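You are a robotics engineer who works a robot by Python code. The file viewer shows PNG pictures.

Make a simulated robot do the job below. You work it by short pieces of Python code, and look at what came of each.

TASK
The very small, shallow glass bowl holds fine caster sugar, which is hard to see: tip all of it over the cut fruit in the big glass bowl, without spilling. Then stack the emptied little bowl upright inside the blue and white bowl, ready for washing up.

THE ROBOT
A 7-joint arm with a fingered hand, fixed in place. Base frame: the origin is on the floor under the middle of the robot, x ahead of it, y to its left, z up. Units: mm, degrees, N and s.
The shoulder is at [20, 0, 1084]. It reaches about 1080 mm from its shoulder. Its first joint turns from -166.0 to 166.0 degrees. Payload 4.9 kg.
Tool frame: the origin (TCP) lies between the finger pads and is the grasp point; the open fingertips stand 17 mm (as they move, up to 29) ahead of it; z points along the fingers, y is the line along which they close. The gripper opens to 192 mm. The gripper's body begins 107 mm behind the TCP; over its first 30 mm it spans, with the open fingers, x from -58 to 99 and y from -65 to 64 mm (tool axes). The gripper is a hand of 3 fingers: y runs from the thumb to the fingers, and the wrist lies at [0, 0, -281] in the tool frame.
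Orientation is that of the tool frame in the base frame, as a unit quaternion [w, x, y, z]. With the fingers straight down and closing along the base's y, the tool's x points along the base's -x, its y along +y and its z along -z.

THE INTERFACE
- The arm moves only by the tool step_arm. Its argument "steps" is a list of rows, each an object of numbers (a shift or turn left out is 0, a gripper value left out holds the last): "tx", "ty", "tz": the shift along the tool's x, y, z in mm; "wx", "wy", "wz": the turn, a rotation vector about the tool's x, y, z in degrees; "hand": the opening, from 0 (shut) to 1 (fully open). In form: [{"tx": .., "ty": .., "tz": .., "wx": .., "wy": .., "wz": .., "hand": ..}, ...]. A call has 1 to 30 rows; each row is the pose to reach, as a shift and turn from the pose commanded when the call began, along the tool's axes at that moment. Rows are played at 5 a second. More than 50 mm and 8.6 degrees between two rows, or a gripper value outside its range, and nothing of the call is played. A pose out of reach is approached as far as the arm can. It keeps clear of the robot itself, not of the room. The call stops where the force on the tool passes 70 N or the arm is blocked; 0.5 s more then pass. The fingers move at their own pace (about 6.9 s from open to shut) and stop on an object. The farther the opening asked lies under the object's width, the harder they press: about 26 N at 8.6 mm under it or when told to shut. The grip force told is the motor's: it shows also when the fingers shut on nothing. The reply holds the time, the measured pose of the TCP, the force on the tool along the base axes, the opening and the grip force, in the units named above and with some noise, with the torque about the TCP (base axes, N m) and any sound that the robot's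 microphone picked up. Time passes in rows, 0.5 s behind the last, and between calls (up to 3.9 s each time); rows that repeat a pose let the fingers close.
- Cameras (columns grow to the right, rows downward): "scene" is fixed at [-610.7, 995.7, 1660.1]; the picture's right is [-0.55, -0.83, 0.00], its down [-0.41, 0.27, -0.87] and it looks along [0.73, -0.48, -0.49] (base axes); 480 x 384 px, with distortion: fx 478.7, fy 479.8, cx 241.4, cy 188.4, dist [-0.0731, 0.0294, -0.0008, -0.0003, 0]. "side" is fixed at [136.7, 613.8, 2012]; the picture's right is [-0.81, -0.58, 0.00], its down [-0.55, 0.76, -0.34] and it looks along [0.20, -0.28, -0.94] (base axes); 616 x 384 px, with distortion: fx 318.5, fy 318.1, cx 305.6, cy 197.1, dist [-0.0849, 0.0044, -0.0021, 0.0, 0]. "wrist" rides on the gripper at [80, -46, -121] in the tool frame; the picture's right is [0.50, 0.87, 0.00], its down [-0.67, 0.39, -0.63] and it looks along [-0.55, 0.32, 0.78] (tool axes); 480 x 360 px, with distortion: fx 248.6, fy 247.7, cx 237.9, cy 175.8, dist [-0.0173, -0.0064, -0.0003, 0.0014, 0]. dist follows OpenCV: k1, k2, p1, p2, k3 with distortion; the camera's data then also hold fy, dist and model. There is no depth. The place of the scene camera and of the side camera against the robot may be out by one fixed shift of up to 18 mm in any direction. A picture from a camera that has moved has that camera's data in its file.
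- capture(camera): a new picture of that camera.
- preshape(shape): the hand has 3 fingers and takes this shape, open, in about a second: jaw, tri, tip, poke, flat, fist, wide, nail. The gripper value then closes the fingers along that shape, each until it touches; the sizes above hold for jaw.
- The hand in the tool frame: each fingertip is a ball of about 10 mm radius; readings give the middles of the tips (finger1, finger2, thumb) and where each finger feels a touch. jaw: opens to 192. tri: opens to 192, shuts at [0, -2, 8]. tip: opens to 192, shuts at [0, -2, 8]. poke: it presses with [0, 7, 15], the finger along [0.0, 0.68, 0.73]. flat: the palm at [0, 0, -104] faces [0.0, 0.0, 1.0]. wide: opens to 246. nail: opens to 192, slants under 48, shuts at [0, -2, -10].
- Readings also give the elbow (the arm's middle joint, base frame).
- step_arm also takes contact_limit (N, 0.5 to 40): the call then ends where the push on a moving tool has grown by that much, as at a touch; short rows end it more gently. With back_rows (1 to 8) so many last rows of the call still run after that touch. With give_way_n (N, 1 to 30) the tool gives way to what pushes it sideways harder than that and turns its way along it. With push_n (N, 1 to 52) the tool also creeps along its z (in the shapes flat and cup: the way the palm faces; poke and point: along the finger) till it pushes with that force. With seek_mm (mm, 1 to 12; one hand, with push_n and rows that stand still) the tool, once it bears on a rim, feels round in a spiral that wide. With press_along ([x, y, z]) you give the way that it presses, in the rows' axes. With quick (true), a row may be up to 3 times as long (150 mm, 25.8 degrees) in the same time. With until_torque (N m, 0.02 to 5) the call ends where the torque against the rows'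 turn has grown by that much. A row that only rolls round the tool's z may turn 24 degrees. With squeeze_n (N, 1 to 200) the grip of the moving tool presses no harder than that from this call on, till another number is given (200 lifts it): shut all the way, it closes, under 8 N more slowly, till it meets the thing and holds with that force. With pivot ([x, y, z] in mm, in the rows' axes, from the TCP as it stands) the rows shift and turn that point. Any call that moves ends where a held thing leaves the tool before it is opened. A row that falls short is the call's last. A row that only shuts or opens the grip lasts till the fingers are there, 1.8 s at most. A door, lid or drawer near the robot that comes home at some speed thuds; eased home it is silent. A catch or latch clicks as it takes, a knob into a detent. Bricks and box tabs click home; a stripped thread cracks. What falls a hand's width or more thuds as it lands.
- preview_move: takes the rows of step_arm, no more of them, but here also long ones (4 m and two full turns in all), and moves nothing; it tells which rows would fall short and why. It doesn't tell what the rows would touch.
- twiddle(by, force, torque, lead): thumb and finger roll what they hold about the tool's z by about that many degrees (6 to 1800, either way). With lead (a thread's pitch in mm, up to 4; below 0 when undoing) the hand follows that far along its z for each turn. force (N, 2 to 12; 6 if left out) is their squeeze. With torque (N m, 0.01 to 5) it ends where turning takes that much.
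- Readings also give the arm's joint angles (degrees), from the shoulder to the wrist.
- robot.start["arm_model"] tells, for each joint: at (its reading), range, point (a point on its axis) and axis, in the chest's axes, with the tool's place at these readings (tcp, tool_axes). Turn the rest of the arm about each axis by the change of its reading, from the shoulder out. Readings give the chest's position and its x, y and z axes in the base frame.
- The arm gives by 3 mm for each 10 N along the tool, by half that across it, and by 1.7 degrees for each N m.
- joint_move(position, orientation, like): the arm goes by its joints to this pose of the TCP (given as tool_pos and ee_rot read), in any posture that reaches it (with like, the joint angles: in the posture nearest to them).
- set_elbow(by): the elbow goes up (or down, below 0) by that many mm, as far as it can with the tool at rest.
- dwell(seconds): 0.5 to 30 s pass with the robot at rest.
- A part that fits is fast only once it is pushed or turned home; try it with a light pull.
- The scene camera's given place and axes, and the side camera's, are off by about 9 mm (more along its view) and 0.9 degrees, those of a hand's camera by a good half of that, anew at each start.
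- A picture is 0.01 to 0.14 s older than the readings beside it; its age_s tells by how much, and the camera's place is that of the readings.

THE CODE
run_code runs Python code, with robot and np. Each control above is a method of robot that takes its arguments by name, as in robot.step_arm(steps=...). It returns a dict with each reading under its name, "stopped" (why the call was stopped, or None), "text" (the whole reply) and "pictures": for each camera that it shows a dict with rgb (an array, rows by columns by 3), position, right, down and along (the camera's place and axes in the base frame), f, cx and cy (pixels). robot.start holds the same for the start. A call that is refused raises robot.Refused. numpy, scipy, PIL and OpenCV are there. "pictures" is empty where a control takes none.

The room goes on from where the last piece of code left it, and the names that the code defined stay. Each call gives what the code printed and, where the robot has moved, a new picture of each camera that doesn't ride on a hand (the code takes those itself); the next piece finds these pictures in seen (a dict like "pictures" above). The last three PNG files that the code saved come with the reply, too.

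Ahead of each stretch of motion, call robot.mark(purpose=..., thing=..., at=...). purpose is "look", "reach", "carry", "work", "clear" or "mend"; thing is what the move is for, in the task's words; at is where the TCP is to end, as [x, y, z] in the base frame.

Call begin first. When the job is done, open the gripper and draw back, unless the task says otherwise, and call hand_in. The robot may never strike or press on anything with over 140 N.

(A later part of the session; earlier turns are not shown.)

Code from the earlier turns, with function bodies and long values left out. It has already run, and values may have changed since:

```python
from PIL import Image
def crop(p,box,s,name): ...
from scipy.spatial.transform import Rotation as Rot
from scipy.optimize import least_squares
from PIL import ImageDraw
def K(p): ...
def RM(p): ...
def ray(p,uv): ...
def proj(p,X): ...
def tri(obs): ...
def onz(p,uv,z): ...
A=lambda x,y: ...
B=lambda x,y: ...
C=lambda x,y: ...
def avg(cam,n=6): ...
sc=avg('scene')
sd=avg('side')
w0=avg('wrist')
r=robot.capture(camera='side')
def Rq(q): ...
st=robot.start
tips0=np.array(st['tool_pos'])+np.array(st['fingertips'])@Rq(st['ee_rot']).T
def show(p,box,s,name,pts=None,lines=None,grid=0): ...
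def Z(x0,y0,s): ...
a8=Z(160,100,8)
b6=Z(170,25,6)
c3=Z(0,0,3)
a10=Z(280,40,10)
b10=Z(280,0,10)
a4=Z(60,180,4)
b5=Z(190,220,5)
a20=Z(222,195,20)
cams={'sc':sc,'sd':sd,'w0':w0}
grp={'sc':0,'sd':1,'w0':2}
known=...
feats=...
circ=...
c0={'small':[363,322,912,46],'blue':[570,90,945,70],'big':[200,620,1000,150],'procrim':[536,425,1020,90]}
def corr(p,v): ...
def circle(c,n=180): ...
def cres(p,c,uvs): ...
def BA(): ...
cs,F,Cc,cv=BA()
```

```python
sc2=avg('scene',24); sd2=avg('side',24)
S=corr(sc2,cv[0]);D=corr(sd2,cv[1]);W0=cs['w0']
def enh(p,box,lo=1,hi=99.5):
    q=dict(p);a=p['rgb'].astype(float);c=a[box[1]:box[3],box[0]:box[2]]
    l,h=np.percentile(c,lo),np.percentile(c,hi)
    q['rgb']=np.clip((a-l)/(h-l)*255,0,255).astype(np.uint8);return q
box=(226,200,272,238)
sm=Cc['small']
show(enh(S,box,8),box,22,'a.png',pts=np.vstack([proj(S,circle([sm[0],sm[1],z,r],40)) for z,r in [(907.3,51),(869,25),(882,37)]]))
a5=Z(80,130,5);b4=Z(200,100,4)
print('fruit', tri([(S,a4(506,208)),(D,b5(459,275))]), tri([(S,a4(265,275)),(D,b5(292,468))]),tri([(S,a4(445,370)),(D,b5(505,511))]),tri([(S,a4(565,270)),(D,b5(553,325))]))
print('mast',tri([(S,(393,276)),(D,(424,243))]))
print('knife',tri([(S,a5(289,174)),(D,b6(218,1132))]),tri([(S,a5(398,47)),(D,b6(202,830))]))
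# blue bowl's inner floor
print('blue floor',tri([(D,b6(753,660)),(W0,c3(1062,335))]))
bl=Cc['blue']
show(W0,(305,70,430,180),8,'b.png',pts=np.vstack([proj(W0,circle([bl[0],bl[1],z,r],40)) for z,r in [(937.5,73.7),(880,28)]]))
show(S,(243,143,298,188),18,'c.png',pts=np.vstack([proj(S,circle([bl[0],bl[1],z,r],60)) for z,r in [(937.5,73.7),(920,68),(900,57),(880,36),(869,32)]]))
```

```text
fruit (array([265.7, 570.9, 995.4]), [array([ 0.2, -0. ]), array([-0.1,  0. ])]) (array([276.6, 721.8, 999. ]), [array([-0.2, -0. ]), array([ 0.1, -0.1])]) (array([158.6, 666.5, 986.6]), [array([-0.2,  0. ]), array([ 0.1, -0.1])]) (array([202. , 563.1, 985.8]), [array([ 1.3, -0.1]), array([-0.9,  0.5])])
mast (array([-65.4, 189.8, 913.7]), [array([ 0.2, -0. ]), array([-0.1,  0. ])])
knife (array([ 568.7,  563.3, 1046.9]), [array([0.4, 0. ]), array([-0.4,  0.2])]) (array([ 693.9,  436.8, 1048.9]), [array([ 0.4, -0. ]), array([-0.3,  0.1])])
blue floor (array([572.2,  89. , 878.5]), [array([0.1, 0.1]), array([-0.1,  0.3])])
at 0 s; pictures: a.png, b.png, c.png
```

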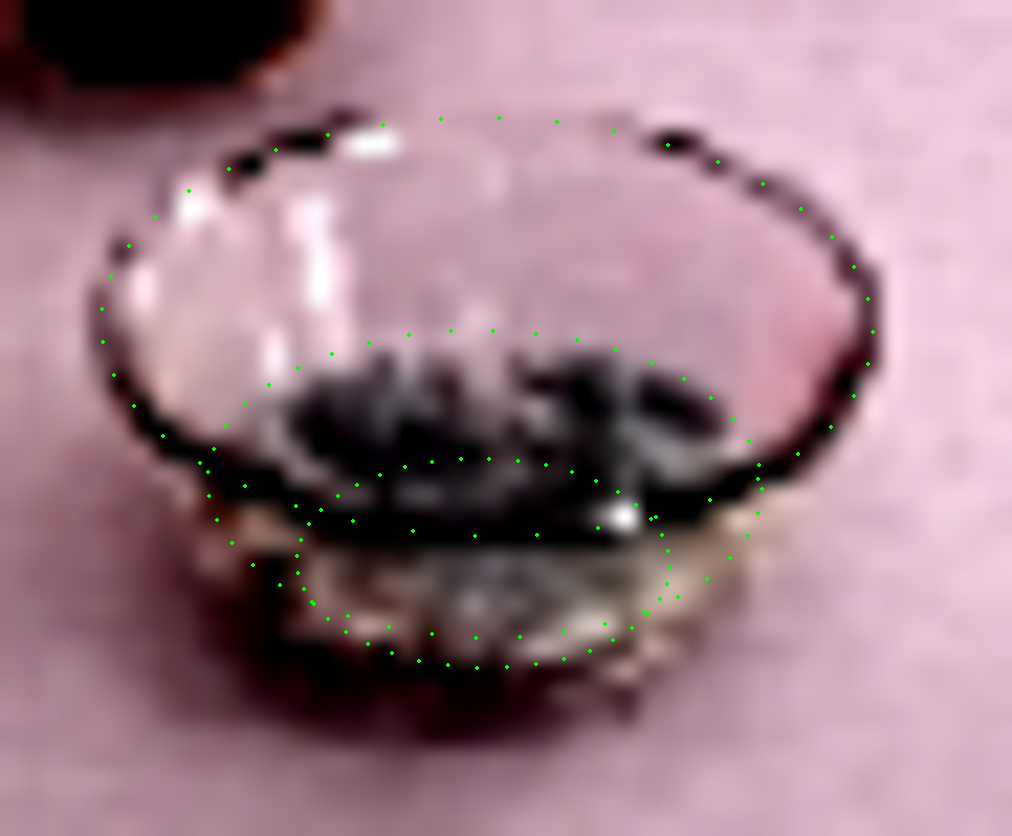

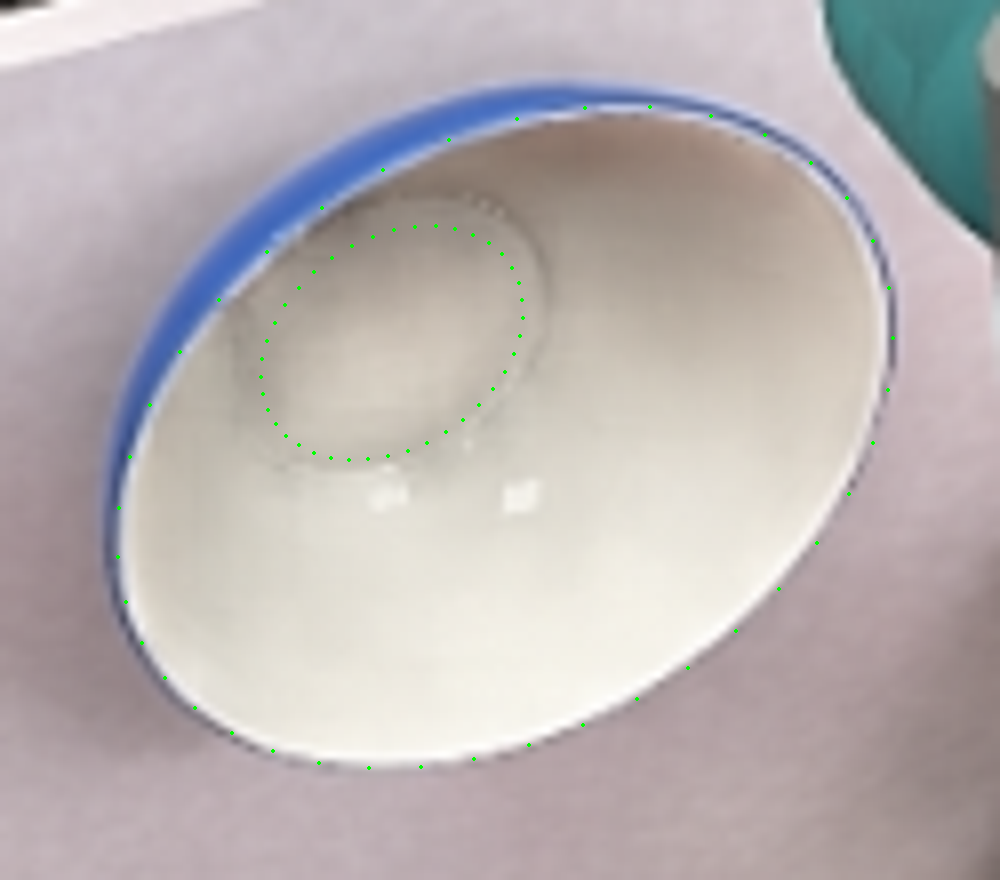

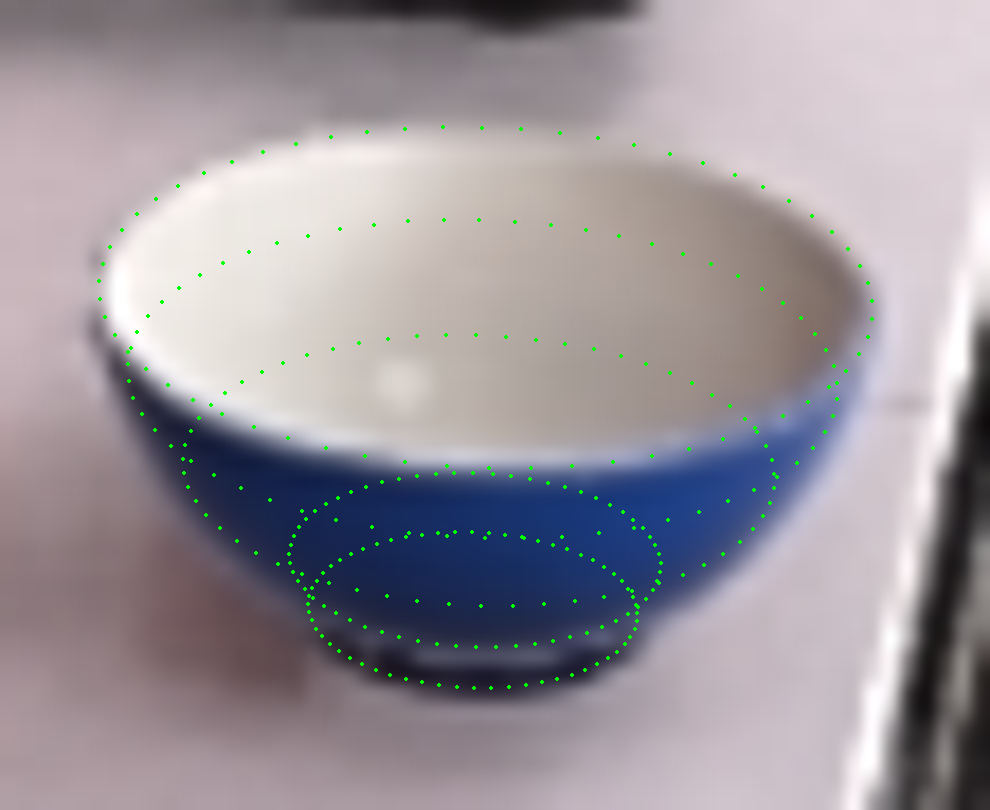

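```python
UP=np.array([0,0,1.])
def hv(a): return np.array([np.cos(np.radians(a)),np.sin(np.radians(a)),0])
def Rtool(dA,th,al=26):
    d=hv(dA);b=np.radians(th-al)
    z=-np.cos(b)*UP-np.sin(b)*d; y=np.cos(b)*d-np.sin(b)*UP
    return np.c_[np.cross(y,z),y,z]
cmdP=np.array(st['tool_pos'],float);cmdR=Rq(st['ee_rot'])
def rows_of(poses):
    rows=[]
    for ps in poses:
        p,R=ps[0],ps[1]
        t=cmdR.T@(p-cmdP);wv=np.degrees(Rot.from_matrix(cmdR.T@R).as_rotvec())
        r=dict(zip(['tx','ty','tz','wx','wy','wz'],[float(v) for v in np.r_[t,wv]]))
        if len(ps)>2 and ps[2] is not None: r['hand']=float(ps[2])
        rows.append(r)
    return rows
bg=Cc['big']
def pourpose(dA,th,lip):
    d=hv(dA);t=np.radians(th)
    e=np.cos(t)*d-np.sin(t)*UP; n=np.cos(t)*UP+np.sin(t)*d
    return lip-92*e-5*n, Rtool(dA,th)
for dG,dP in [(90,-30),(60,-30),(60,0),(60,-60),(45,-15),(90,170),(90,210)]:
    g=np.r_[sm[:2],903]-42*hv(dG)
    path=[(g+[0,0,130],Rtool(dG,0)),(g,Rtool(dG,0)),(g+[0,0,170],Rtool(dG,0))]
    for th,z in [(0,1075),(30,1055),(60,1040),(90,1040),(105,1045),(120,1050)]:
        path.append(pourpose(dP,th,np.r_[bg[:2],z]))
    path.append(pourpose(dP,0,np.r_[bg[:2],1080]))
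    b=np.r_[bl[:2],920]-35*hv(dG)
    path+=[(b+[0,0,160],Rtool(dG,0)),(b,Rtool(dG,0))]
    try:
        r=robot.preview_move(steps=rows_of(path)); print(dG,dP,r['text'])
    except robot.Refused as e: print(dG,dP,'refused',e)
```

```text
90 -30 would fall short: row 4, 5, 10, 11 (row 4: the arm would meet the robot's body; short by 143.0 mm and 35.0 degrees; another posture of the arm reaches the last pose)
fingertips at the last pose, as now bent (base frame): [[484.0, 107.0, 936.0], [666.0, 107.0, 936.0], [575.0, -36.0, 866.0]]
60 -30 would fall short: row 4, 5, 10, 11 (row 4: the arm would meet the robot's body; short by 158.0 mm and 31.0 degrees; another posture of the arm reaches the last pose)
fingertips at the last pose, as now bent (base frame): [[504.0, 150.0, 936.0], [661.0, 59.0, 936.0], [511.0, -19.0, 866.0]]
60 0 would fall short: row 4, 5, 6, 7, 8, 9, 10, 11 (row 4: the arm would meet the robot's body; short by 126.0 mm and 17.0 degrees; another posture of the arm reaches the last pose)
fingertips at the last pose, as now bent (base frame): [[504.0, 150.0, 936.0], [661.0, 59.0, 936.0], [511.0, -19.0, 866.0]]
60 -60 would fall short: row 4, 5, 10, 11 (row 4: the arm would meet the robot's body; short by 91.0 mm and 22.0 degrees; another posture of the arm reaches the last pose)
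fingertips at the last pose, as now bent (base frame): [[504.0, 150.0, 936.0], [661.0, 59.0, 936.0], [511.0, -19.0, 866.0]]
45 -15 would fall short: row 4, 5, 6, 10, 11 (row 4: the arm would meet the robot's body; short by 153.0 mm and 21.0 degrees; another posture of the arm reaches the last pose)
fingertips at the last pose, as now bent (base frame): [[522.0, 166.0, 936.0], [650.0, 38.0, 936.0], [485.0, 1.0, 866.0]]
90 170 would fall short: row 7, 8, 9, 10 (row 7: the arm would meet the robot's body; short by 38.0 mm and 25.0 degrees; another posture of the arm reaches the last pose)
fingertips at the last pose, as now bent (base frame): [[484.0, 107.0, 936.0], [666.0, 107.0, 936.0], [575.0, -36.0, 866.0]]
90 210 would fall short: row 4, 5, 7, 8, 9, 10, 11 (row 4: joint 6 at its end (1 is at the shoulder); short by 90.0 mm and 25.0 degrees; another posture of the arm reaches the last pose)
fingertips at the last pose, as now bent (base frame): [[484.0, 107.0, 936.0], [666.0, 107.0, 936.0], [575.0, -36.0, 866.0]]
at 0 s; pictures: scene, side
```

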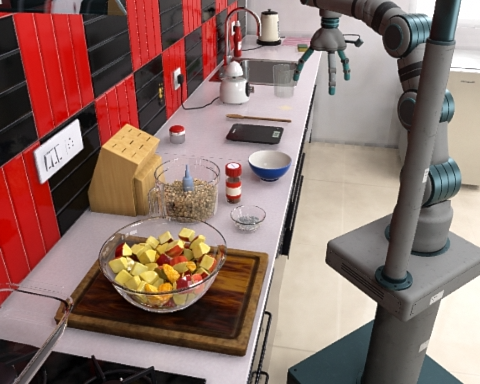

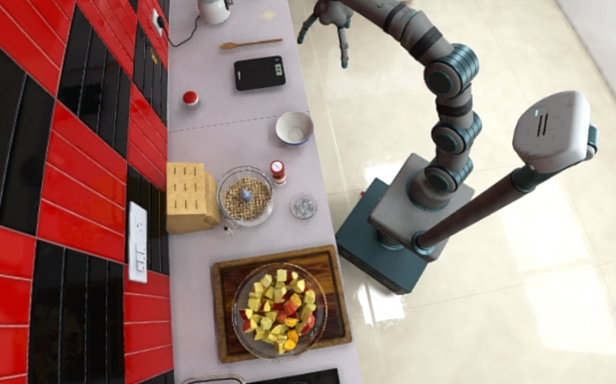

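```python
for rad in [450,600,700]:
  for az in [60,65,70,74,78,82,86]:
    path=[(np.array([20,0,1100.])+rad*hv(a),Rtool(90,26)) for a in [10,35,55,az]]
    r=robot.preview_move(steps=rows_of(path)); print(rad,az,r['text'].split('\n')[0][:130])
print({k:v for k,v in r.items() if k!='pictures'})
```

```text
450 60 every row is in reach
450 65 every row is in reach
450 70 every row is in reach
450 74 every row is in reach
450 78 every row is in reach
450 82 every row is in reach
450 86 would fall short: row 4 (row 4: the arm would meet the robot's body; short by 14.0 mm and 0.0 degrees; no clear posture reaches th
600 60 every row is in reach
600 65 every row is in reach
600 70 every row is in reach
600 74 every row is in reach
600 78 every row is in reach
600 82 every row is in reach
600 86 would fall short: row 4 (row 4: the arm would meet the robot's body; short by 27.0 mm and 0.0 degrees; no clear posture reaches th
700 60 every row is in reach
700 65 every row is in reach
700 70 every row is in reach
700 74 every row is in reach
700 78 every row is in reach
700 82 every row is in reach
700 86 would fall short: row 4 (row 4: the arm would meet the robot's body; short by 33.0 mm and 0.0 degrees; no clear posture reaches th
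{'stopped': None, 'text': "would fall short: row 4 (row 4: the arm would meet the robot's body; short by 33.0 mm and 0.0 degrees; no clear posture reaches the last pose from here; it does with the tool turned by [11.0, 11.0, 0.0] degrees about the base axes)\nfingertips at the last pose, as now bent (base frame): [[-22.0, 752.0, 1092.0], [160.0, 752.0, 1092.0], [69.0, 593.0, 1092.0]]", 'would fall short': "row 4 (row 4: the arm would meet the robot's body; short by 33.0 mm and 0.0 degrees; no clear posture reaches the last pose from here; it does with the tool turned by [11.0, 11.0, 0.0] degrees about the base axes)", 'fingertips at the last pose, as now bent (base frame)': [[-22.0, 752.0, 1092.0], [160.0, 752.0, 1092.0], [69.0, 593.0, 1092.0]]}
at 0 s; pictures: scene, side
```

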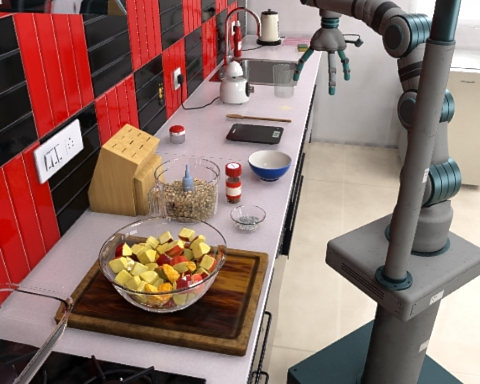

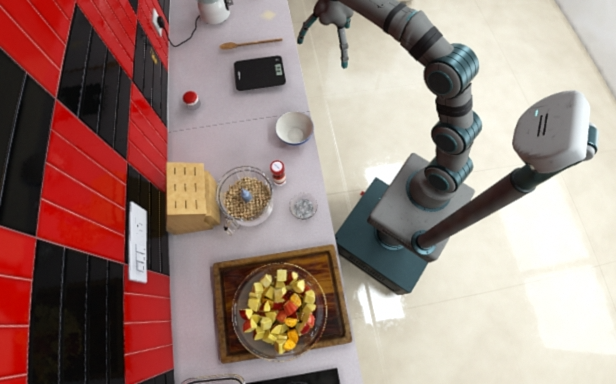

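```python
from scipy.interpolate import CubicSpline, PchipInterpolator
from scipy.spatial.transform import Slerp
dG=-15
g=np.r_[sm[:2],903]-42*hv(dG)
def wrist_az(p,R):
    w=p-281*R[:,2]; return round(np.degrees(np.arctan2(w[1],w[0]-20))),round(np.linalg.norm(w-[20,0,1084]))
for dP in [-25,-35,-45]:
    path=[(g+[0,0,130],Rtool(dG,0)),(g,Rtool(dG,0)),(g+[0,0,170],Rtool(dG,0))]
    for th,z,o in [(15,1075,70),(30,1055,30),(60,1040,0),(90,1040,0),(105,1045,0),(120,1050,0),(30,1065,40)]:
        path.append(pourpose(dP,th,np.r_[bg[:2],z]+o*hv(-60)))
    b=np.r_[bl[:2],920]-35*hv(10)
    path+=[(b+[0,0,160],Rtool(10,0)),(b,Rtool(10,0))]
    print(dP,robot.preview_move(steps=rows_of(path))['text'].split('\n')[0],[wrist_az(*q) for q in path])
def ease(n):
    t=np.arange(1,n+1)/n; return t*t*(3-2*t)
def bez(pts,s):
    pts=[np.array(p,float) for p in pts]
    while len(pts)>1: pts=[a*(1-s)+b*s for a,b in zip(pts[:-1],pts[1:])]
    return pts[0]
def slerp(R0,R1,s): return R0@Rot.from_rotvec(s*Rot.from_matrix(R0.T@R1).as_rotvec()).as_matrix()
look=g+[0,0,120]
n=26
app=[(bez([cmdP,[400,220,1160],look],s),slerp(cmdR,Rtool(dG,0),s),0.21) for s in ease(n)]
def steps_of(ps):
    q=[(cmdP,cmdR)]+list(ps)
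    return max(np.linalg.norm(a[0]-b[0]) for a,b in zip(q,q[1:])),max(np.degrees(Rot.from_matrix(a[1].T@b[1]).magnitude()) for a,b in zip(q,q[1:]))
print(steps_of(app),robot.preview_move(steps=rows_of(app))['text'])
```

```text
-25 every row is in reach [(63, 456), (63, 416), (63, 475), (82, 724), (78, 736), (65, 726), (53, 711), (50, 709), (48, 709), (77, 733), (9, 474), (9, 413)]
-35 every row is in reach [(63, 456), (63, 416), (63, 475), (81, 746), (77, 745), (65, 709), (53, 669), (49, 659), (46, 655), (77, 743), (9, 474), (9, 413)]
-45 every row is in reach [(63, 456), (63, 416), (63, 475), (80, 765), (77, 754), (66, 693), (53, 628), (49, 608), (46, 599), (76, 752), (9, 474), (9, 413)]
(np.float64(35.107859263853264), np.float64(6.174547778070242)) every row is in reach
fingertips at the last pose, as now bent (base frame): [[396.0, 410.0, 1039.0], [349.0, 234.0, 1039.0], [234.0, 359.0, 969.0]]
at 0 s; pictures: scene, side
```

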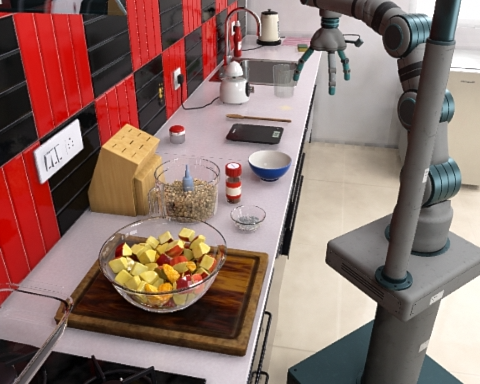

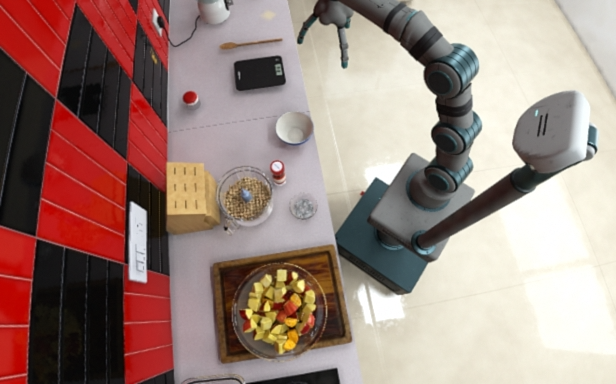

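```python
def go(ps,**kw):
    global cmdP,cmdR,last
    r=robot.step_arm(steps=rows_of(ps),**kw); last=r
    print(r['text'])
    if r['stopped']: 
        print('STOPPED',r['stopped']); cmdP=np.array(r['tool_pos'],float);cmdR=Rq(r['ee_rot'])
    else:
        cmdP=np.array(ps[-1][0],float);cmdR=ps[-1][1]
        print('err',(np.array(r['tool_pos'])-cmdP).round(1),np.degrees(Rot.from_matrix(cmdR.T@Rq(r['ee_rot'])).as_rotvec()).round(2))
    return r
def tipsof(r): return np.array(r['tool_pos'])+np.array(r['fingertips'])@Rq(r['ee_rot']).T
robot.mark(purpose='reach',thing='very small glass bowl of sugar',at=[float(v) for v in look])
r1=go(app)
w1=avg('wrist');s1=avg('scene');d1=avg('side')
W1=corr(w1,cv[2])
show(w1,(0,0,480,360),3,'a.png',pts=np.vstack([proj(W1,circle(sm,40)),proj(W1,tipsof(r1))]))
show(s1,(150,60,330,260),5,'b.png',pts=proj(S,tipsof(r1)))
```

```text
t: 5.5
tool_pos: [323.5, 335.8, 1023.2]
ee_rot: [0.177, 0.774, 0.592, 0.137]
ft_force: [0.0, 0.4, 0.2]
moment: [-0.03, -0.02, 0.0]
grip_width: 40.6
grasp_force: 0.0
shape: jaw
fingertips: [[25.8, 15.8, 7.3], [-25.9, 14.6, 7.7], [-0.4, -30.0, 8.3]]
joint angles: [-71.5, -14.3, 18.9, 117.2, -30.2, 60.2, 102.4]
elbow: [23.7, 10.0, 1434.0]
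joints allow a turn about the tool's z of: [70.0, -270.0]
chest position: [0.6, -0.6, 1083.5]
chest axes: [[1.0, 0.0, 0.0], [0.0, 1.0, -0.0001], [0.0, 0.0001, 1.0]]
err [1.1 1.5 0.2] [0.13 0.07 0.19]
at 6 s; pictures: scene, side, a.png, b.png
```

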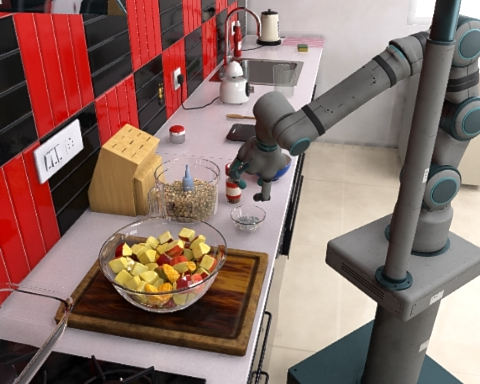

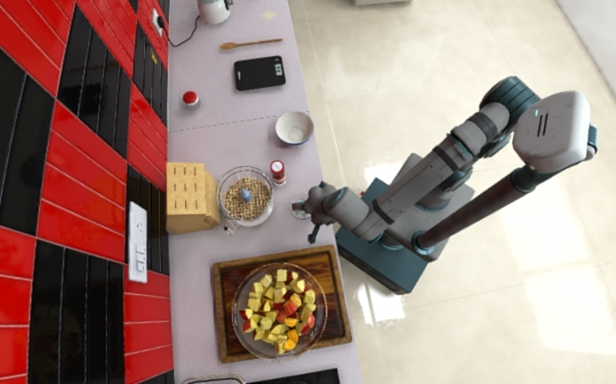

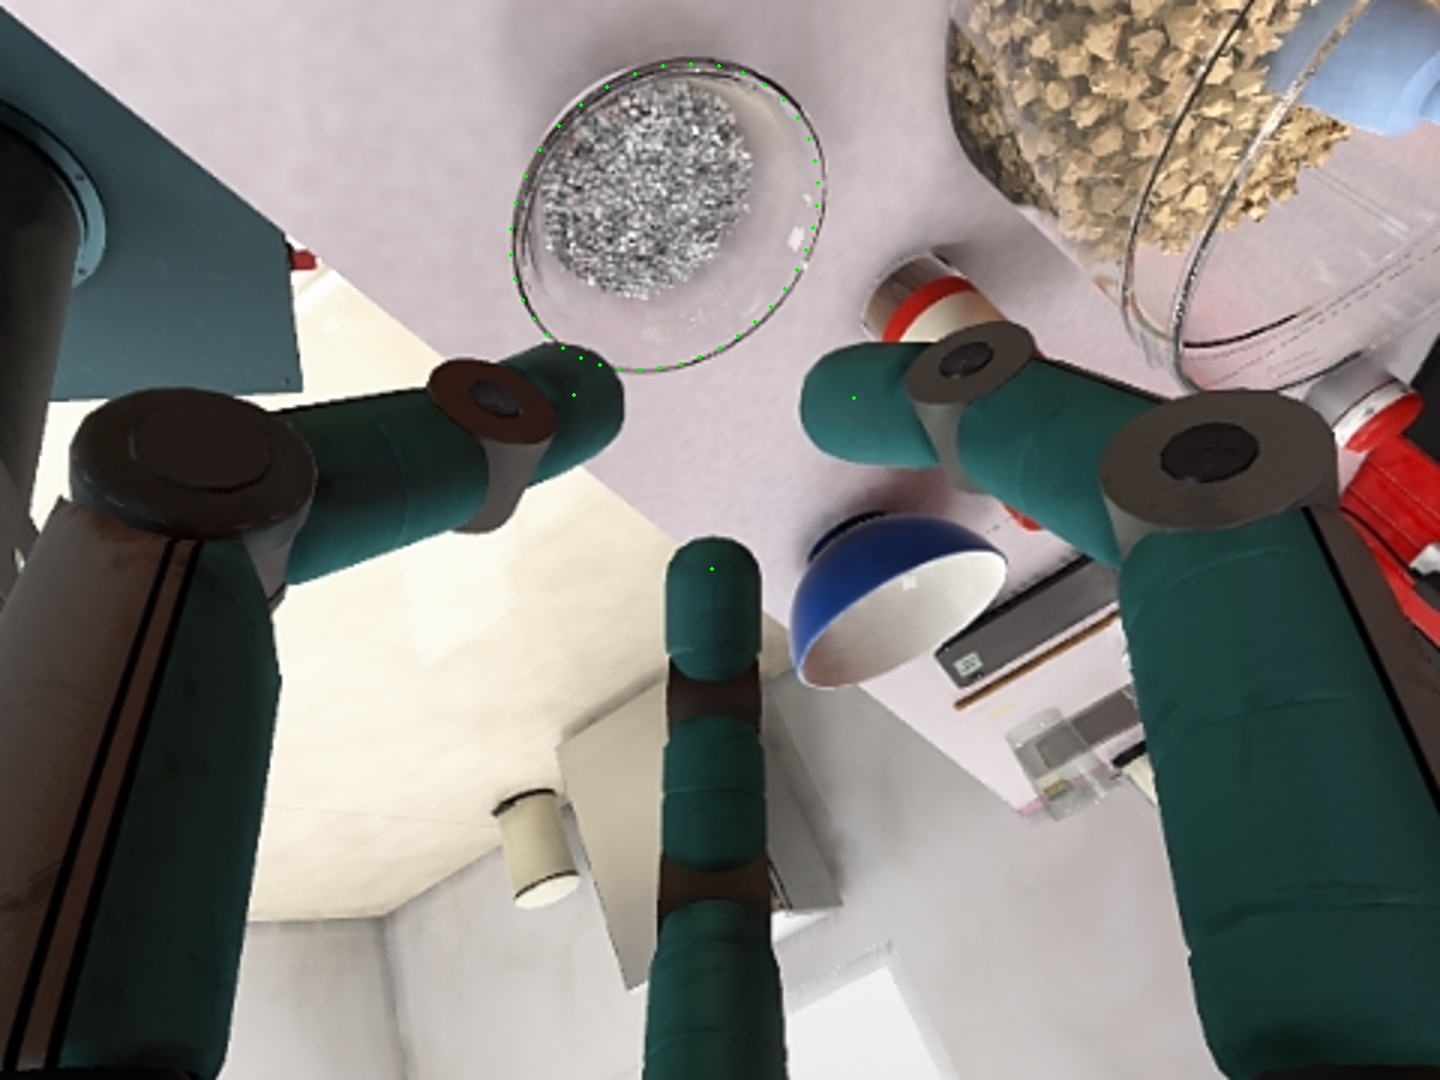

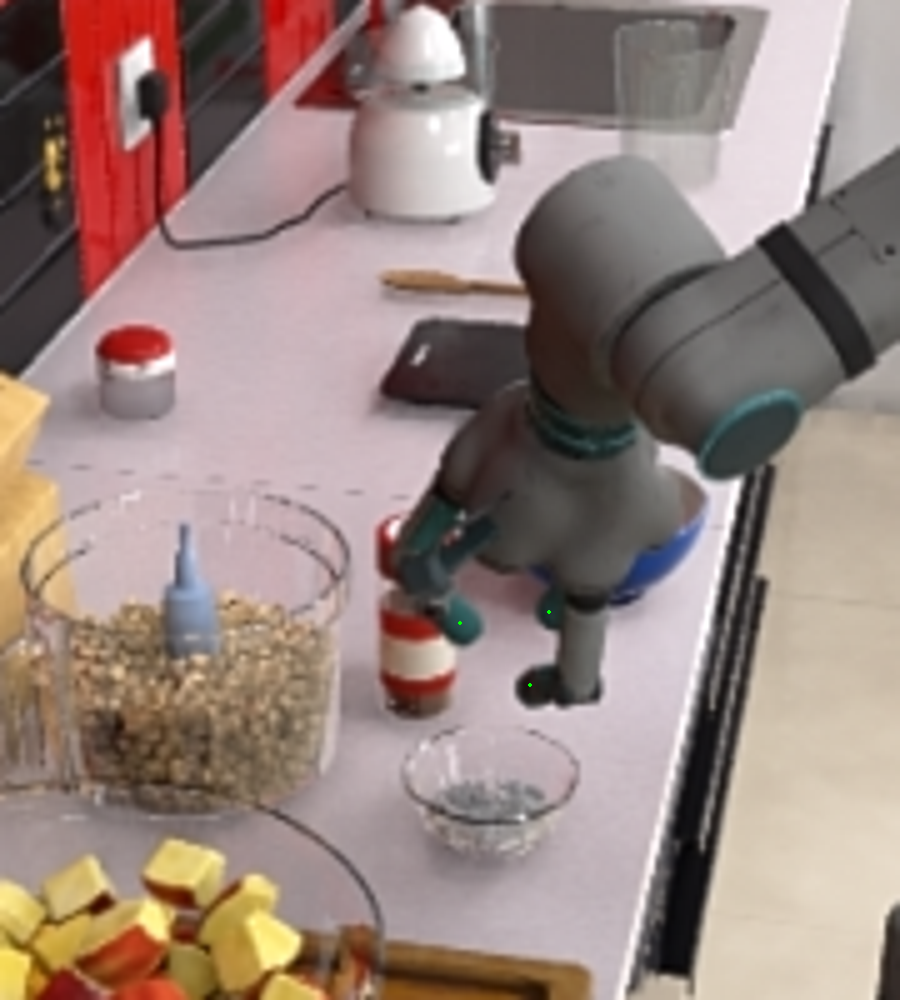

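```python
w1=avg('wrist',16);W1=corr(w1,cv[2])
show(w1,(160,8,290,133),9,'a.png')
show(w1,(255,160,345,240),12,'b.png')
print({k:v for k,v in w1.items() if k!='rgb'})
```

```text
{'position': array([ 253.3,  437.3, 1114.1]), 'right': array([0.8826, 0.2776, 0.3795]), 'down': array([-0.1066, -0.6681,  0.7364]), 'along': array([ 0.458 , -0.6903, -0.56  ]), 'f': 248.6, 'cx': 237.9, 'cy': 175.8, 'fy': 247.7, 'dist': array([-0.0173, -0.0064, -0.0003,  0.0014,  0.    ]), 'model': 'radial', 'age_s': 0.022}
at 6 s; pictures: a.png, b.png
```

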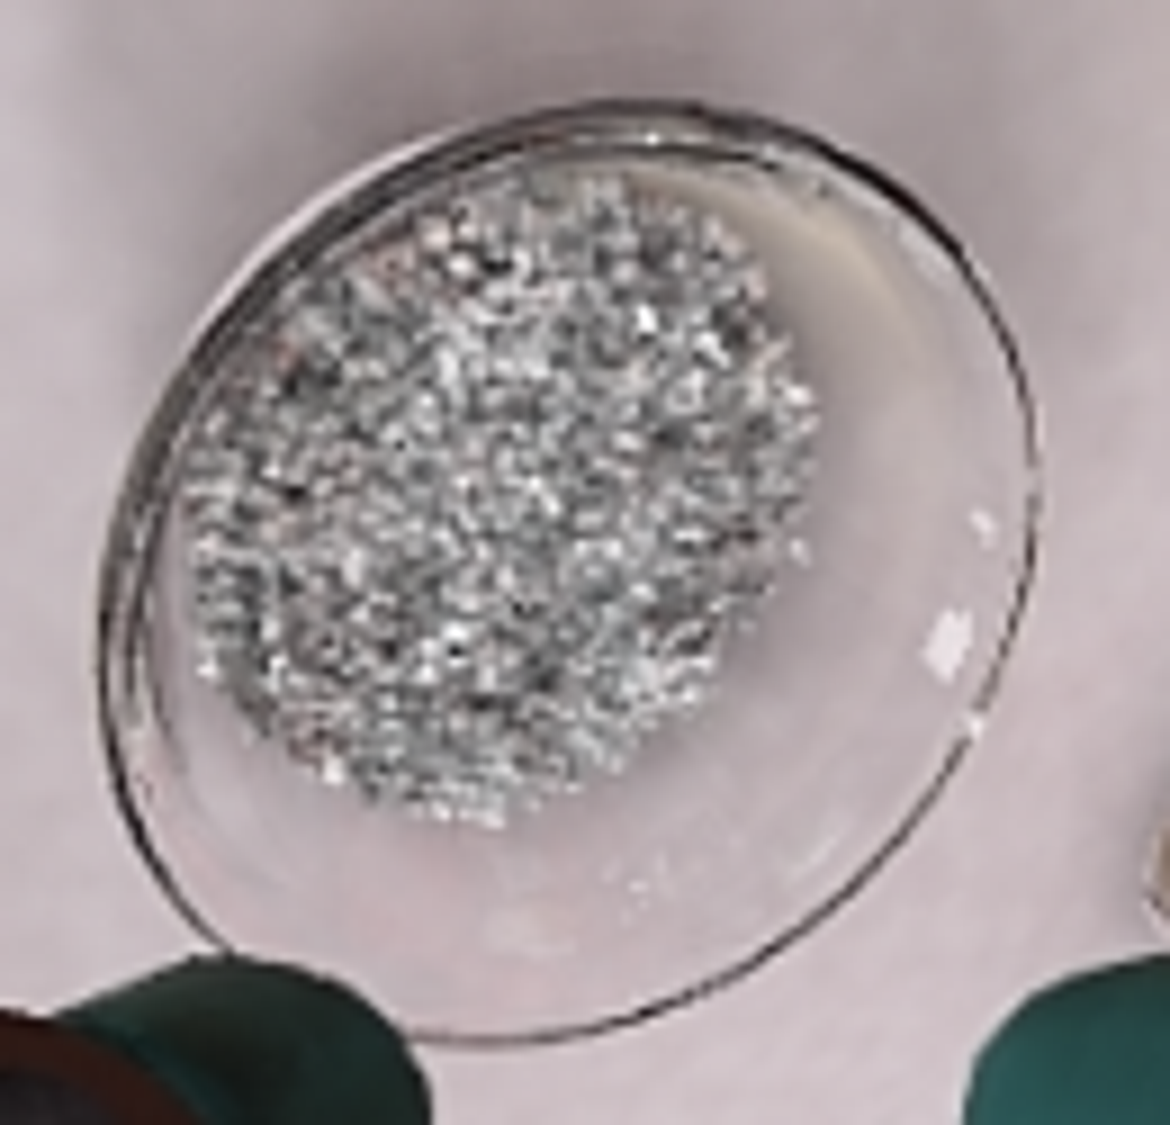

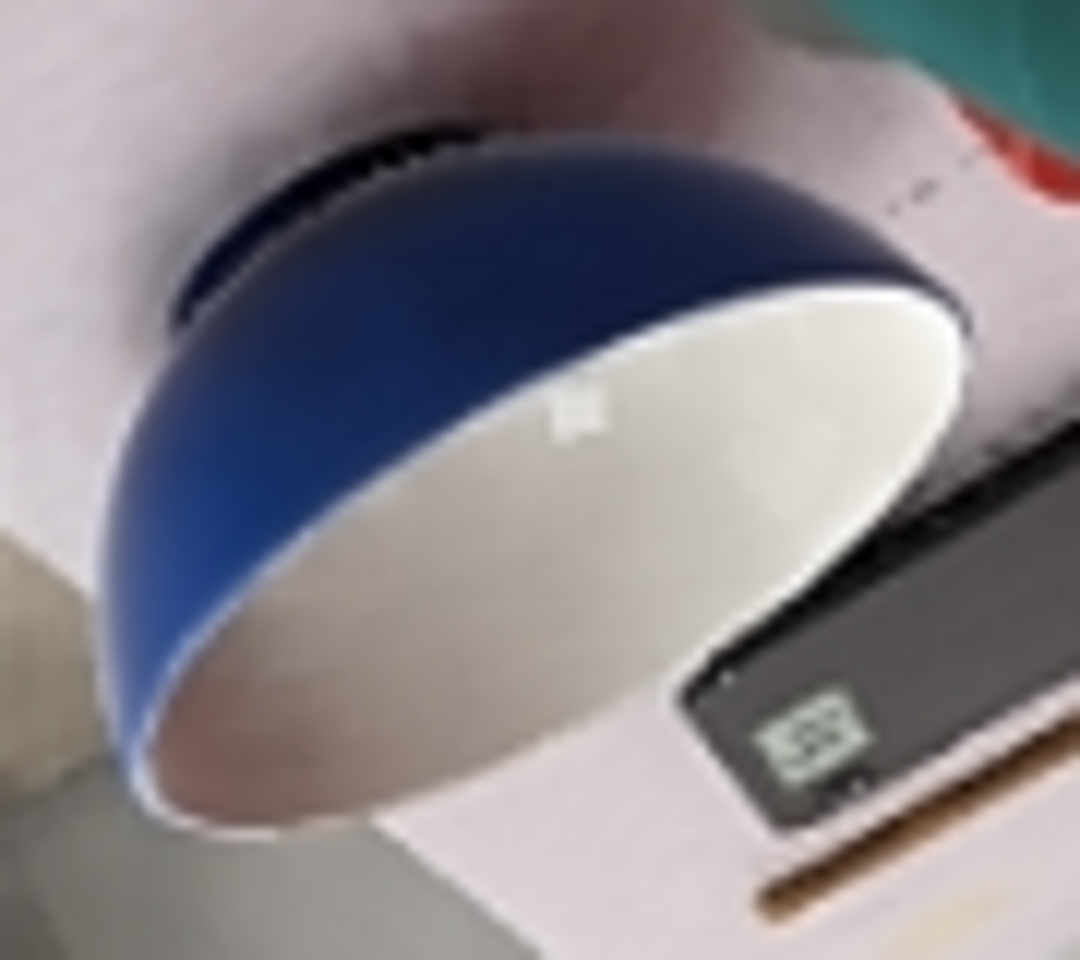

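```python
e9=Z(160,8,9);e12=Z(255,160,12);f5=Z(150,60,5)
cams['w1']=w1;grp['w1']=2
t1=tipsof(r1)
known+=[('w1',t1[0],c3(858,405)),('w1',t1[1],c3(714,584)),('w1',t1[2],c3(565,402)),
        ('sc',t1[0],f5(466,628)),('sc',t1[2],f5(533,687))]
feats['disp'].append(('w1',e12(814,737)));feats['spoonend'].append(('w1',e12(762,906)));feats['btn'].append(('w1',e12(853,789)))
circ['small'].append(('w1',[e9(*q) for q in [(103,690),(140,835),(215,940),(420,1038),(520,1043),(640,1020),(780,945),(900,835),(1000,680),(1036,520),(1020,380),(950,240),(860,158),(760,115),(660,104),(110,580)]]))
circ['blue'].append(('w1',[e12(*q) for q in [(135,780),(170,825),(260,838),(400,805),(600,715),(780,598),(900,490),(966,370),(930,298),(840,283),(700,315),(520,388),(340,500),(200,630)]]))
circ['sugar']=[('w1',[e9(*q) for q in [(190,480),(200,670),(300,765),(480,822),(620,765),(745,620),(815,420),(760,270),(610,175),(440,210),(290,320)]]),
  ('sd',[b6(*q) for q in [(742,1100),(765,1055),(805,1042),(850,1065),(862,1100),(845,1135),(800,1152),(760,1135)]]),
  ('sc',[a20(*q) for q in [(330,490),(430,428),(600,422),(690,448),(745,490)]])]
c0['sugar']=[363,323,882,35]
cs,F,Cc,cv=BA()
S=corr(sc2,cv[0]);D=corr(sd2,cv[1]);W1=cs['w1'];W0=cs['w0'];sm=Cc['small'];bl=Cc['blue'];bg=Cc['big']
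for c,X,uv in known: print(c,(proj(cs[c],X)[0]-uv).round(1))
# finger joints in tool frame
R1=Rq(r1['ee_rot']);p1=np.array(r1['tool_pos'])
camT=R1.T@(W1['position']-p1);print(camT)
for nm,uv in [('dist',c3(495,397)),('mid',c3(200,455))]:
    d=R1.T@ray(W1,uv)[0]
    for hw in [10,11,12]: print(nm,hw,(camT+d*(hw-camT[0])/d[0]).round(1))
er=np.array([.866,.5,0]);en=np.array([.5,-.866,0])
for nm,uv in [('dist',c3(966,358)),('mid',c3(1208,453))]:
    d=R1.T@ray(W1,uv)[0]
    for hw in [10,11,12]:
        X=camT+d*(hw-camT@en)/(d@en); r_,z_=X@er,X[2]
        print(nm,hw,round(r_,1),round(z_,1), (proj(W1,p1+R1@np.array([-.866*r_,.5*r_,z_]))[0]+.5)*3)
```

```text
cost 51.27754820332145 259 
 [[-6.2  -5.23 10.67  0.35 -0.35  0.14]
 [-7.93 -2.71  7.64  0.35 -0.02  0.04]
 [-0.73 -2.21 12.62  1.01 -0.15 -0.16]]
disp [ 828.5 -132.2  888.7] [2.  1.4 2.6]
logo [953.7  -7.5 887.3] [2.8 1.5 3. ]
btn [ 867.1 -170.4  891.3] [2.3 1.6 2.8]
spoonend [ 932.5 -295.1  875.6] [3.3 2.5 3.5]
spoontip [1138.3  -84.3  881. ] [4.3 1.9 3.8]
redjar [1024.   217.   923.1] [2.8 1.8 3. ]
spice [507.1 283.9 995.3] [3.2 2.5 3.4]
seam [595.2 -44.1 868.8] [1.1 1.2 2.3]
proc [ 540.1  424.8 1023.8] [3.4 2.2 3.4]
board1 [196.9 378.9 897. ] [2.5 2.3 3.4]
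board2 [-34.5 604.8 896.9] [2.9 2.3 3.8]
small [364.5 324.5 908.8  50.6] [1.3 1.2 1.9 0.5]
blue [574.9  89.4 937.8  73.5] [0.7 0.6 1.1 0.4]
big [ 210.2  659.7 1013.5  140.5] [2.1 1.6 2.6 0.7]
procrim [ 539.7  424.7 1001.2   95. ] [2.9 2.1 2.7 1.1]
sugar [366.3 322.1 879.3  36.6] [1.7 1.7 3.  0.6]
sc [-0.3  0. ]
sc [ 0.2 -0.1]
sc [-0.1  0. ]
sd [-0.2 -0.5]
sd [0.4 0. ]
sd [-0.1  0.2]
w0 [-0.   2.5]
w1 [-0.2  0. ]
w1 [-0.8 -2.3]
w1 [1.8 0.1]
sc [-0.5 -0.3]
sc [0.1 0.2]
[  74.05966447  -42.74782146 -111.58445558]
dist 10 [ 10.  -42.5 -15.9]
dist 11 [ 11.  -42.5 -17.4]
dist 12 [ 12.  -42.5 -18.9]
mid 10 [ 10.  -67.  -48.4]
mid 11 [ 11.  -66.6 -49.4]
mid 12 [ 12.  -66.2 -50.3]
dist 10 49.3 -10.8 [714.07285712 699.73470323]
dist 11 49.2 -12.4 [714.09532724 705.33251729]
dist 12 49.1 -14.0 [714.11827192 711.01690729]
mid 10 65.5 -47.6 [714.9717986 901.872957 ]
mid 11 65.2 -48.6 [714.99298958 906.26938393]
mid 12 64.8 -49.6 [715.01454577 910.72422797]
at 6 s; pictures: none, as the robot has not moved
```

```python
s1=avg('scene',16)
J=np.array([[0,-30,8.3],[0,-42.5,-18],[0,-66.5,-50],[0,-40,-110],[26,15,7.5],[42.4,24.5,-12],[56,32.5,-48]])
show(enh(s1,(222,150,290,210),0.5,80),(222,150,290,210),15,'a.png',pts=proj(S,p1+J@R1.T))
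prof=[(937,75),(928,73),(918,70),(908,66),(898,60),(888,51),(879,39),(870,32)]
show(w1,(255,160,345,240),12,'b.png',pts=np.vstack([proj(W1,circle([bl[0],bl[1],z,r],70)) for z,r in prof]))
prs=[(908.8,50.8),(899,47.5),(889,44),(879,39),(870,30)]
show(w1,(160,8,290,133),9,'c.png',pts=np.vstack([proj(W1,circle([sm[0],sm[1],z,r],70)) for z,r in prs]))
```

```text
at 6 s; pictures: a.png, b.png, c.png
```

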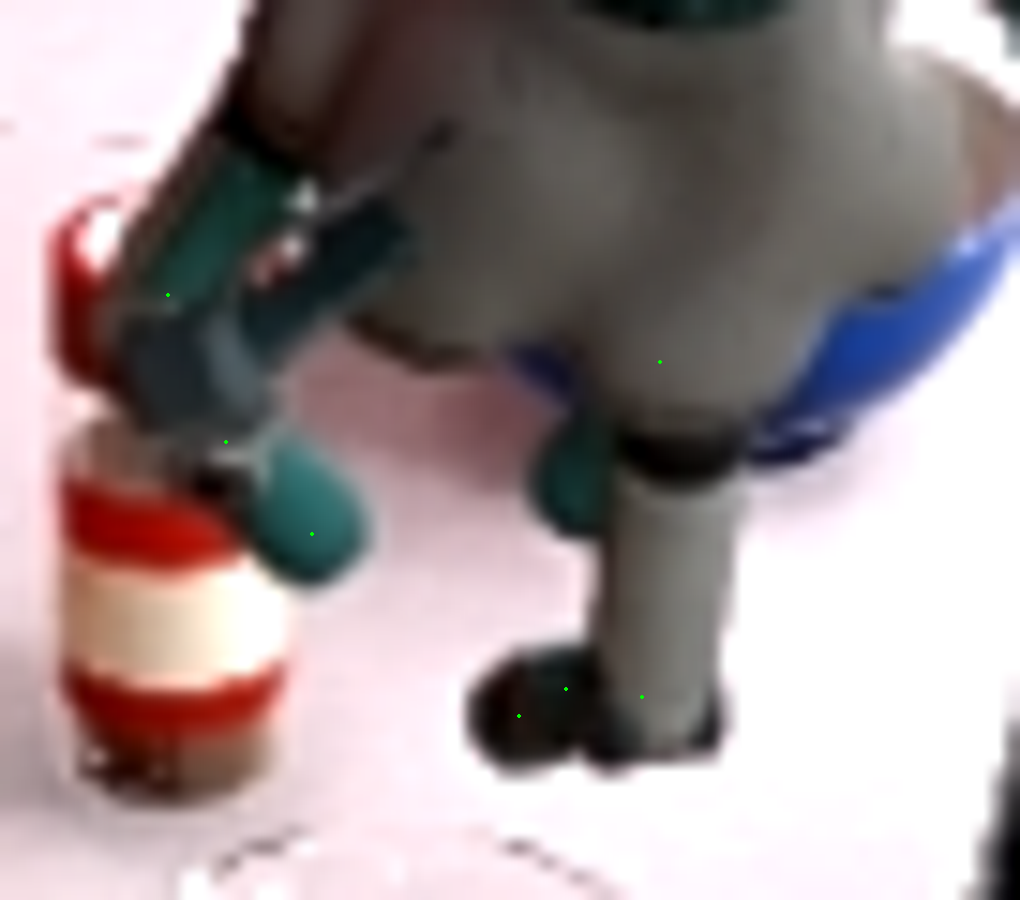

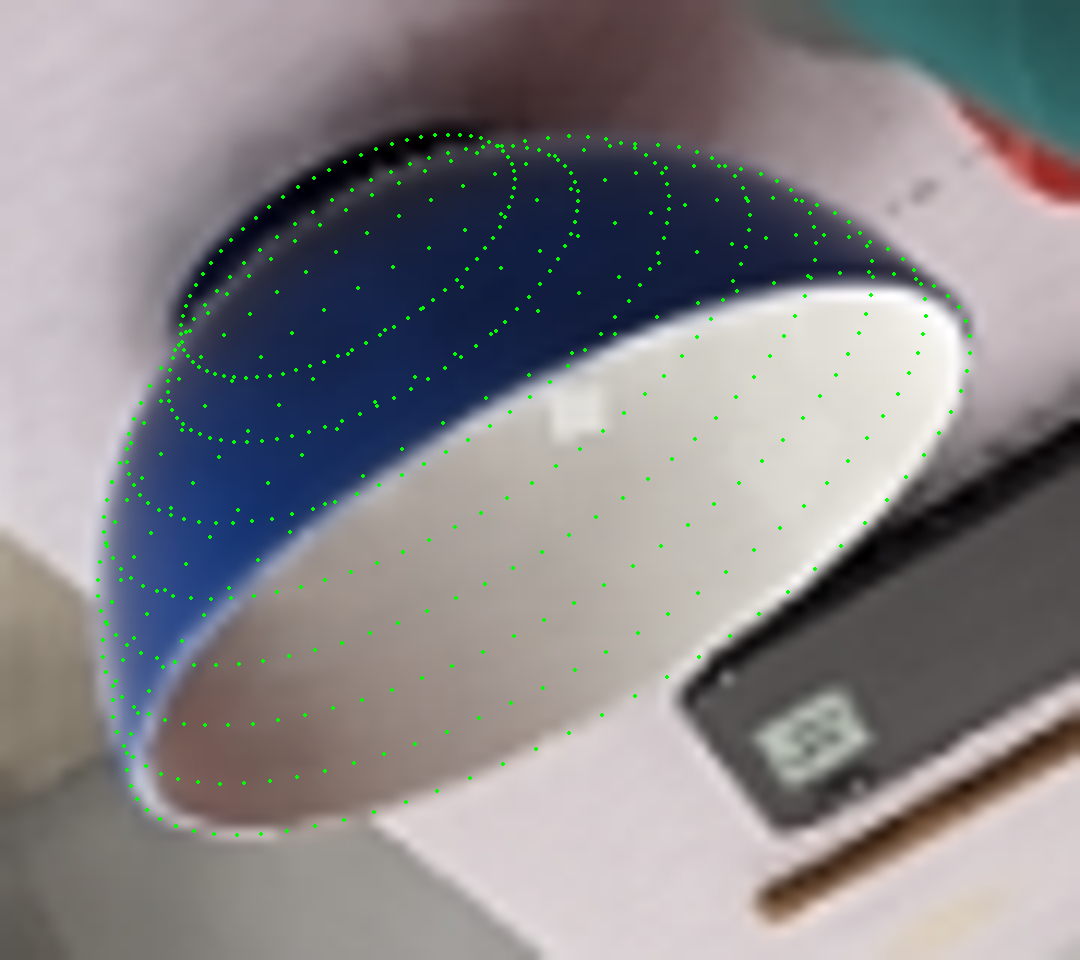

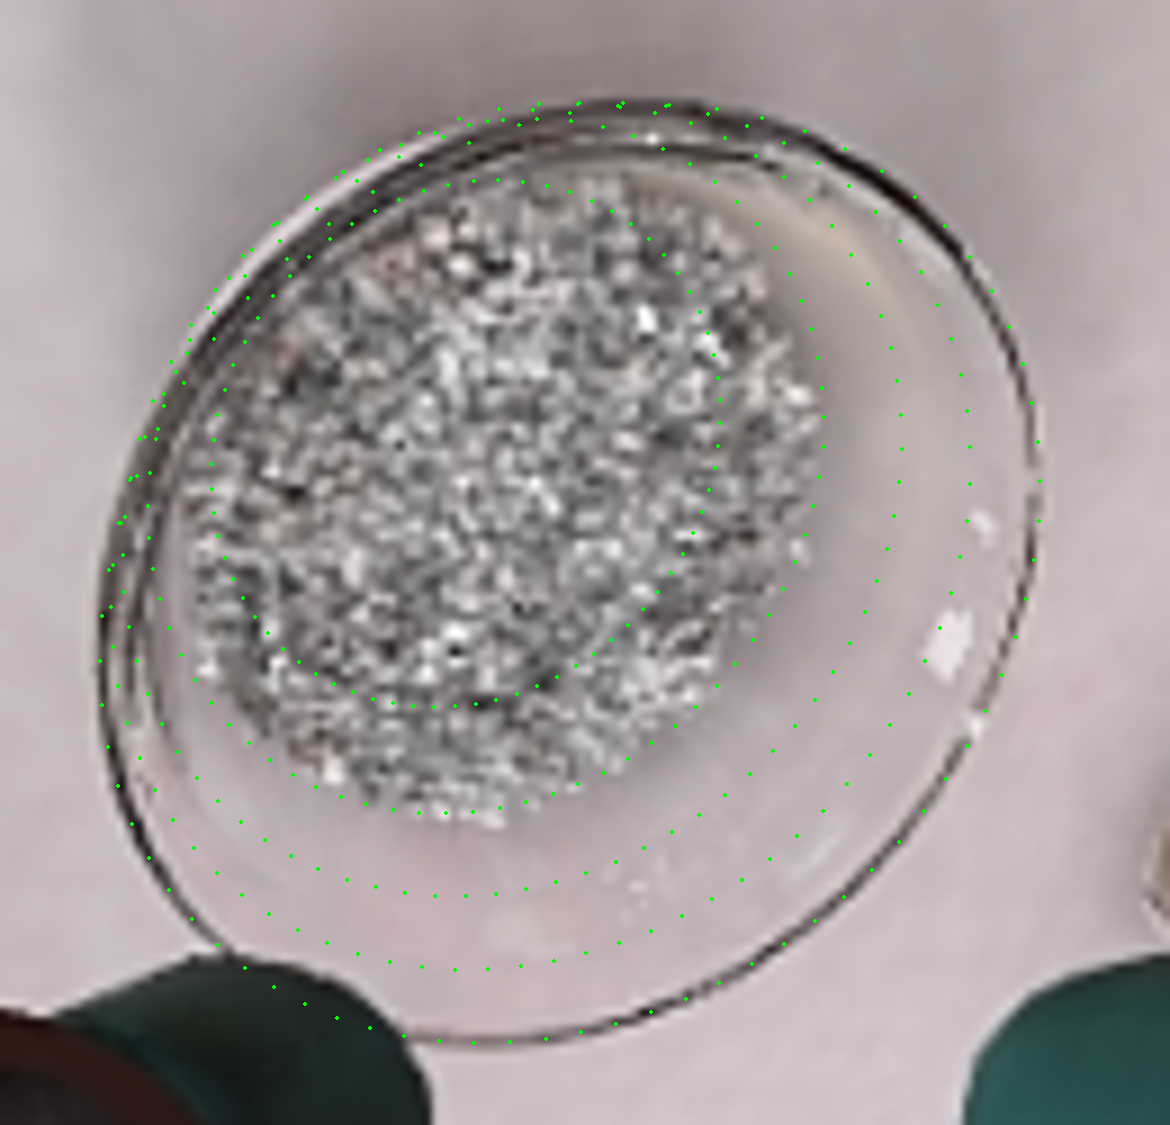

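```python
AL=20
RG=Rtool(dG,0,AL)
def gpose(c,back=0):
    Cn=np.r_[sm[:2],sm[2]-13+45*np.tan(np.radians(AL))]
    return Cn-c*RG[:,1]-(8+back)*RG[:,2]
pre=gpose(35.5,32)
ps=[(bez([cmdP,gpose(35.5,65),pre],s),slerp(cmdR,RG,s)) for s in ease(8)]
robot.mark(purpose='reach',thing='very small glass bowl of sugar',at=[float(v) for v in gpose(41)])
r2=go(ps)
w2=avg('wrist',10);W2=corr(w2,cv[2])
show(w2,(130,20,380,230),5,'a.png',pts=np.vstack([proj(W2,circle(sm,60)),proj(W2,tipsof(r2))]))
```

```text
t: 7.6
tool_pos: [321.0, 338.1, 938.9]
ee_rot: [0.139, 0.781, 0.599, 0.105]
ft_force: [-0.7, 0.4, -0.1]
moment: [0.02, 0.01, 0.02]
grip_width: 40.6
grasp_force: 0.1
shape: jaw
fingertips: [[25.8, 15.8, 7.3], [-25.9, 14.6, 7.7], [-0.4, -30.0, 8.3]]
joint angles: [-68.7, -9.6, 23.4, 117.7, -26.7, 49.5, 101.5]
elbow: [39.6, 47.0, 1429.1]
joints allow a turn about the tool's z of: [70.0, -270.0]
chest position: [0.6, -0.6, 1083.5]
chest axes: [[1.0, 0.0, 0.0], [0.0, 1.0, -0.0001], [0.0, 0.0001, 1.0]]
err [1.9 1.4 1.3] [-0.07 -0.15 -0.  ]
at 8 s; pictures: scene, side, a.png
```

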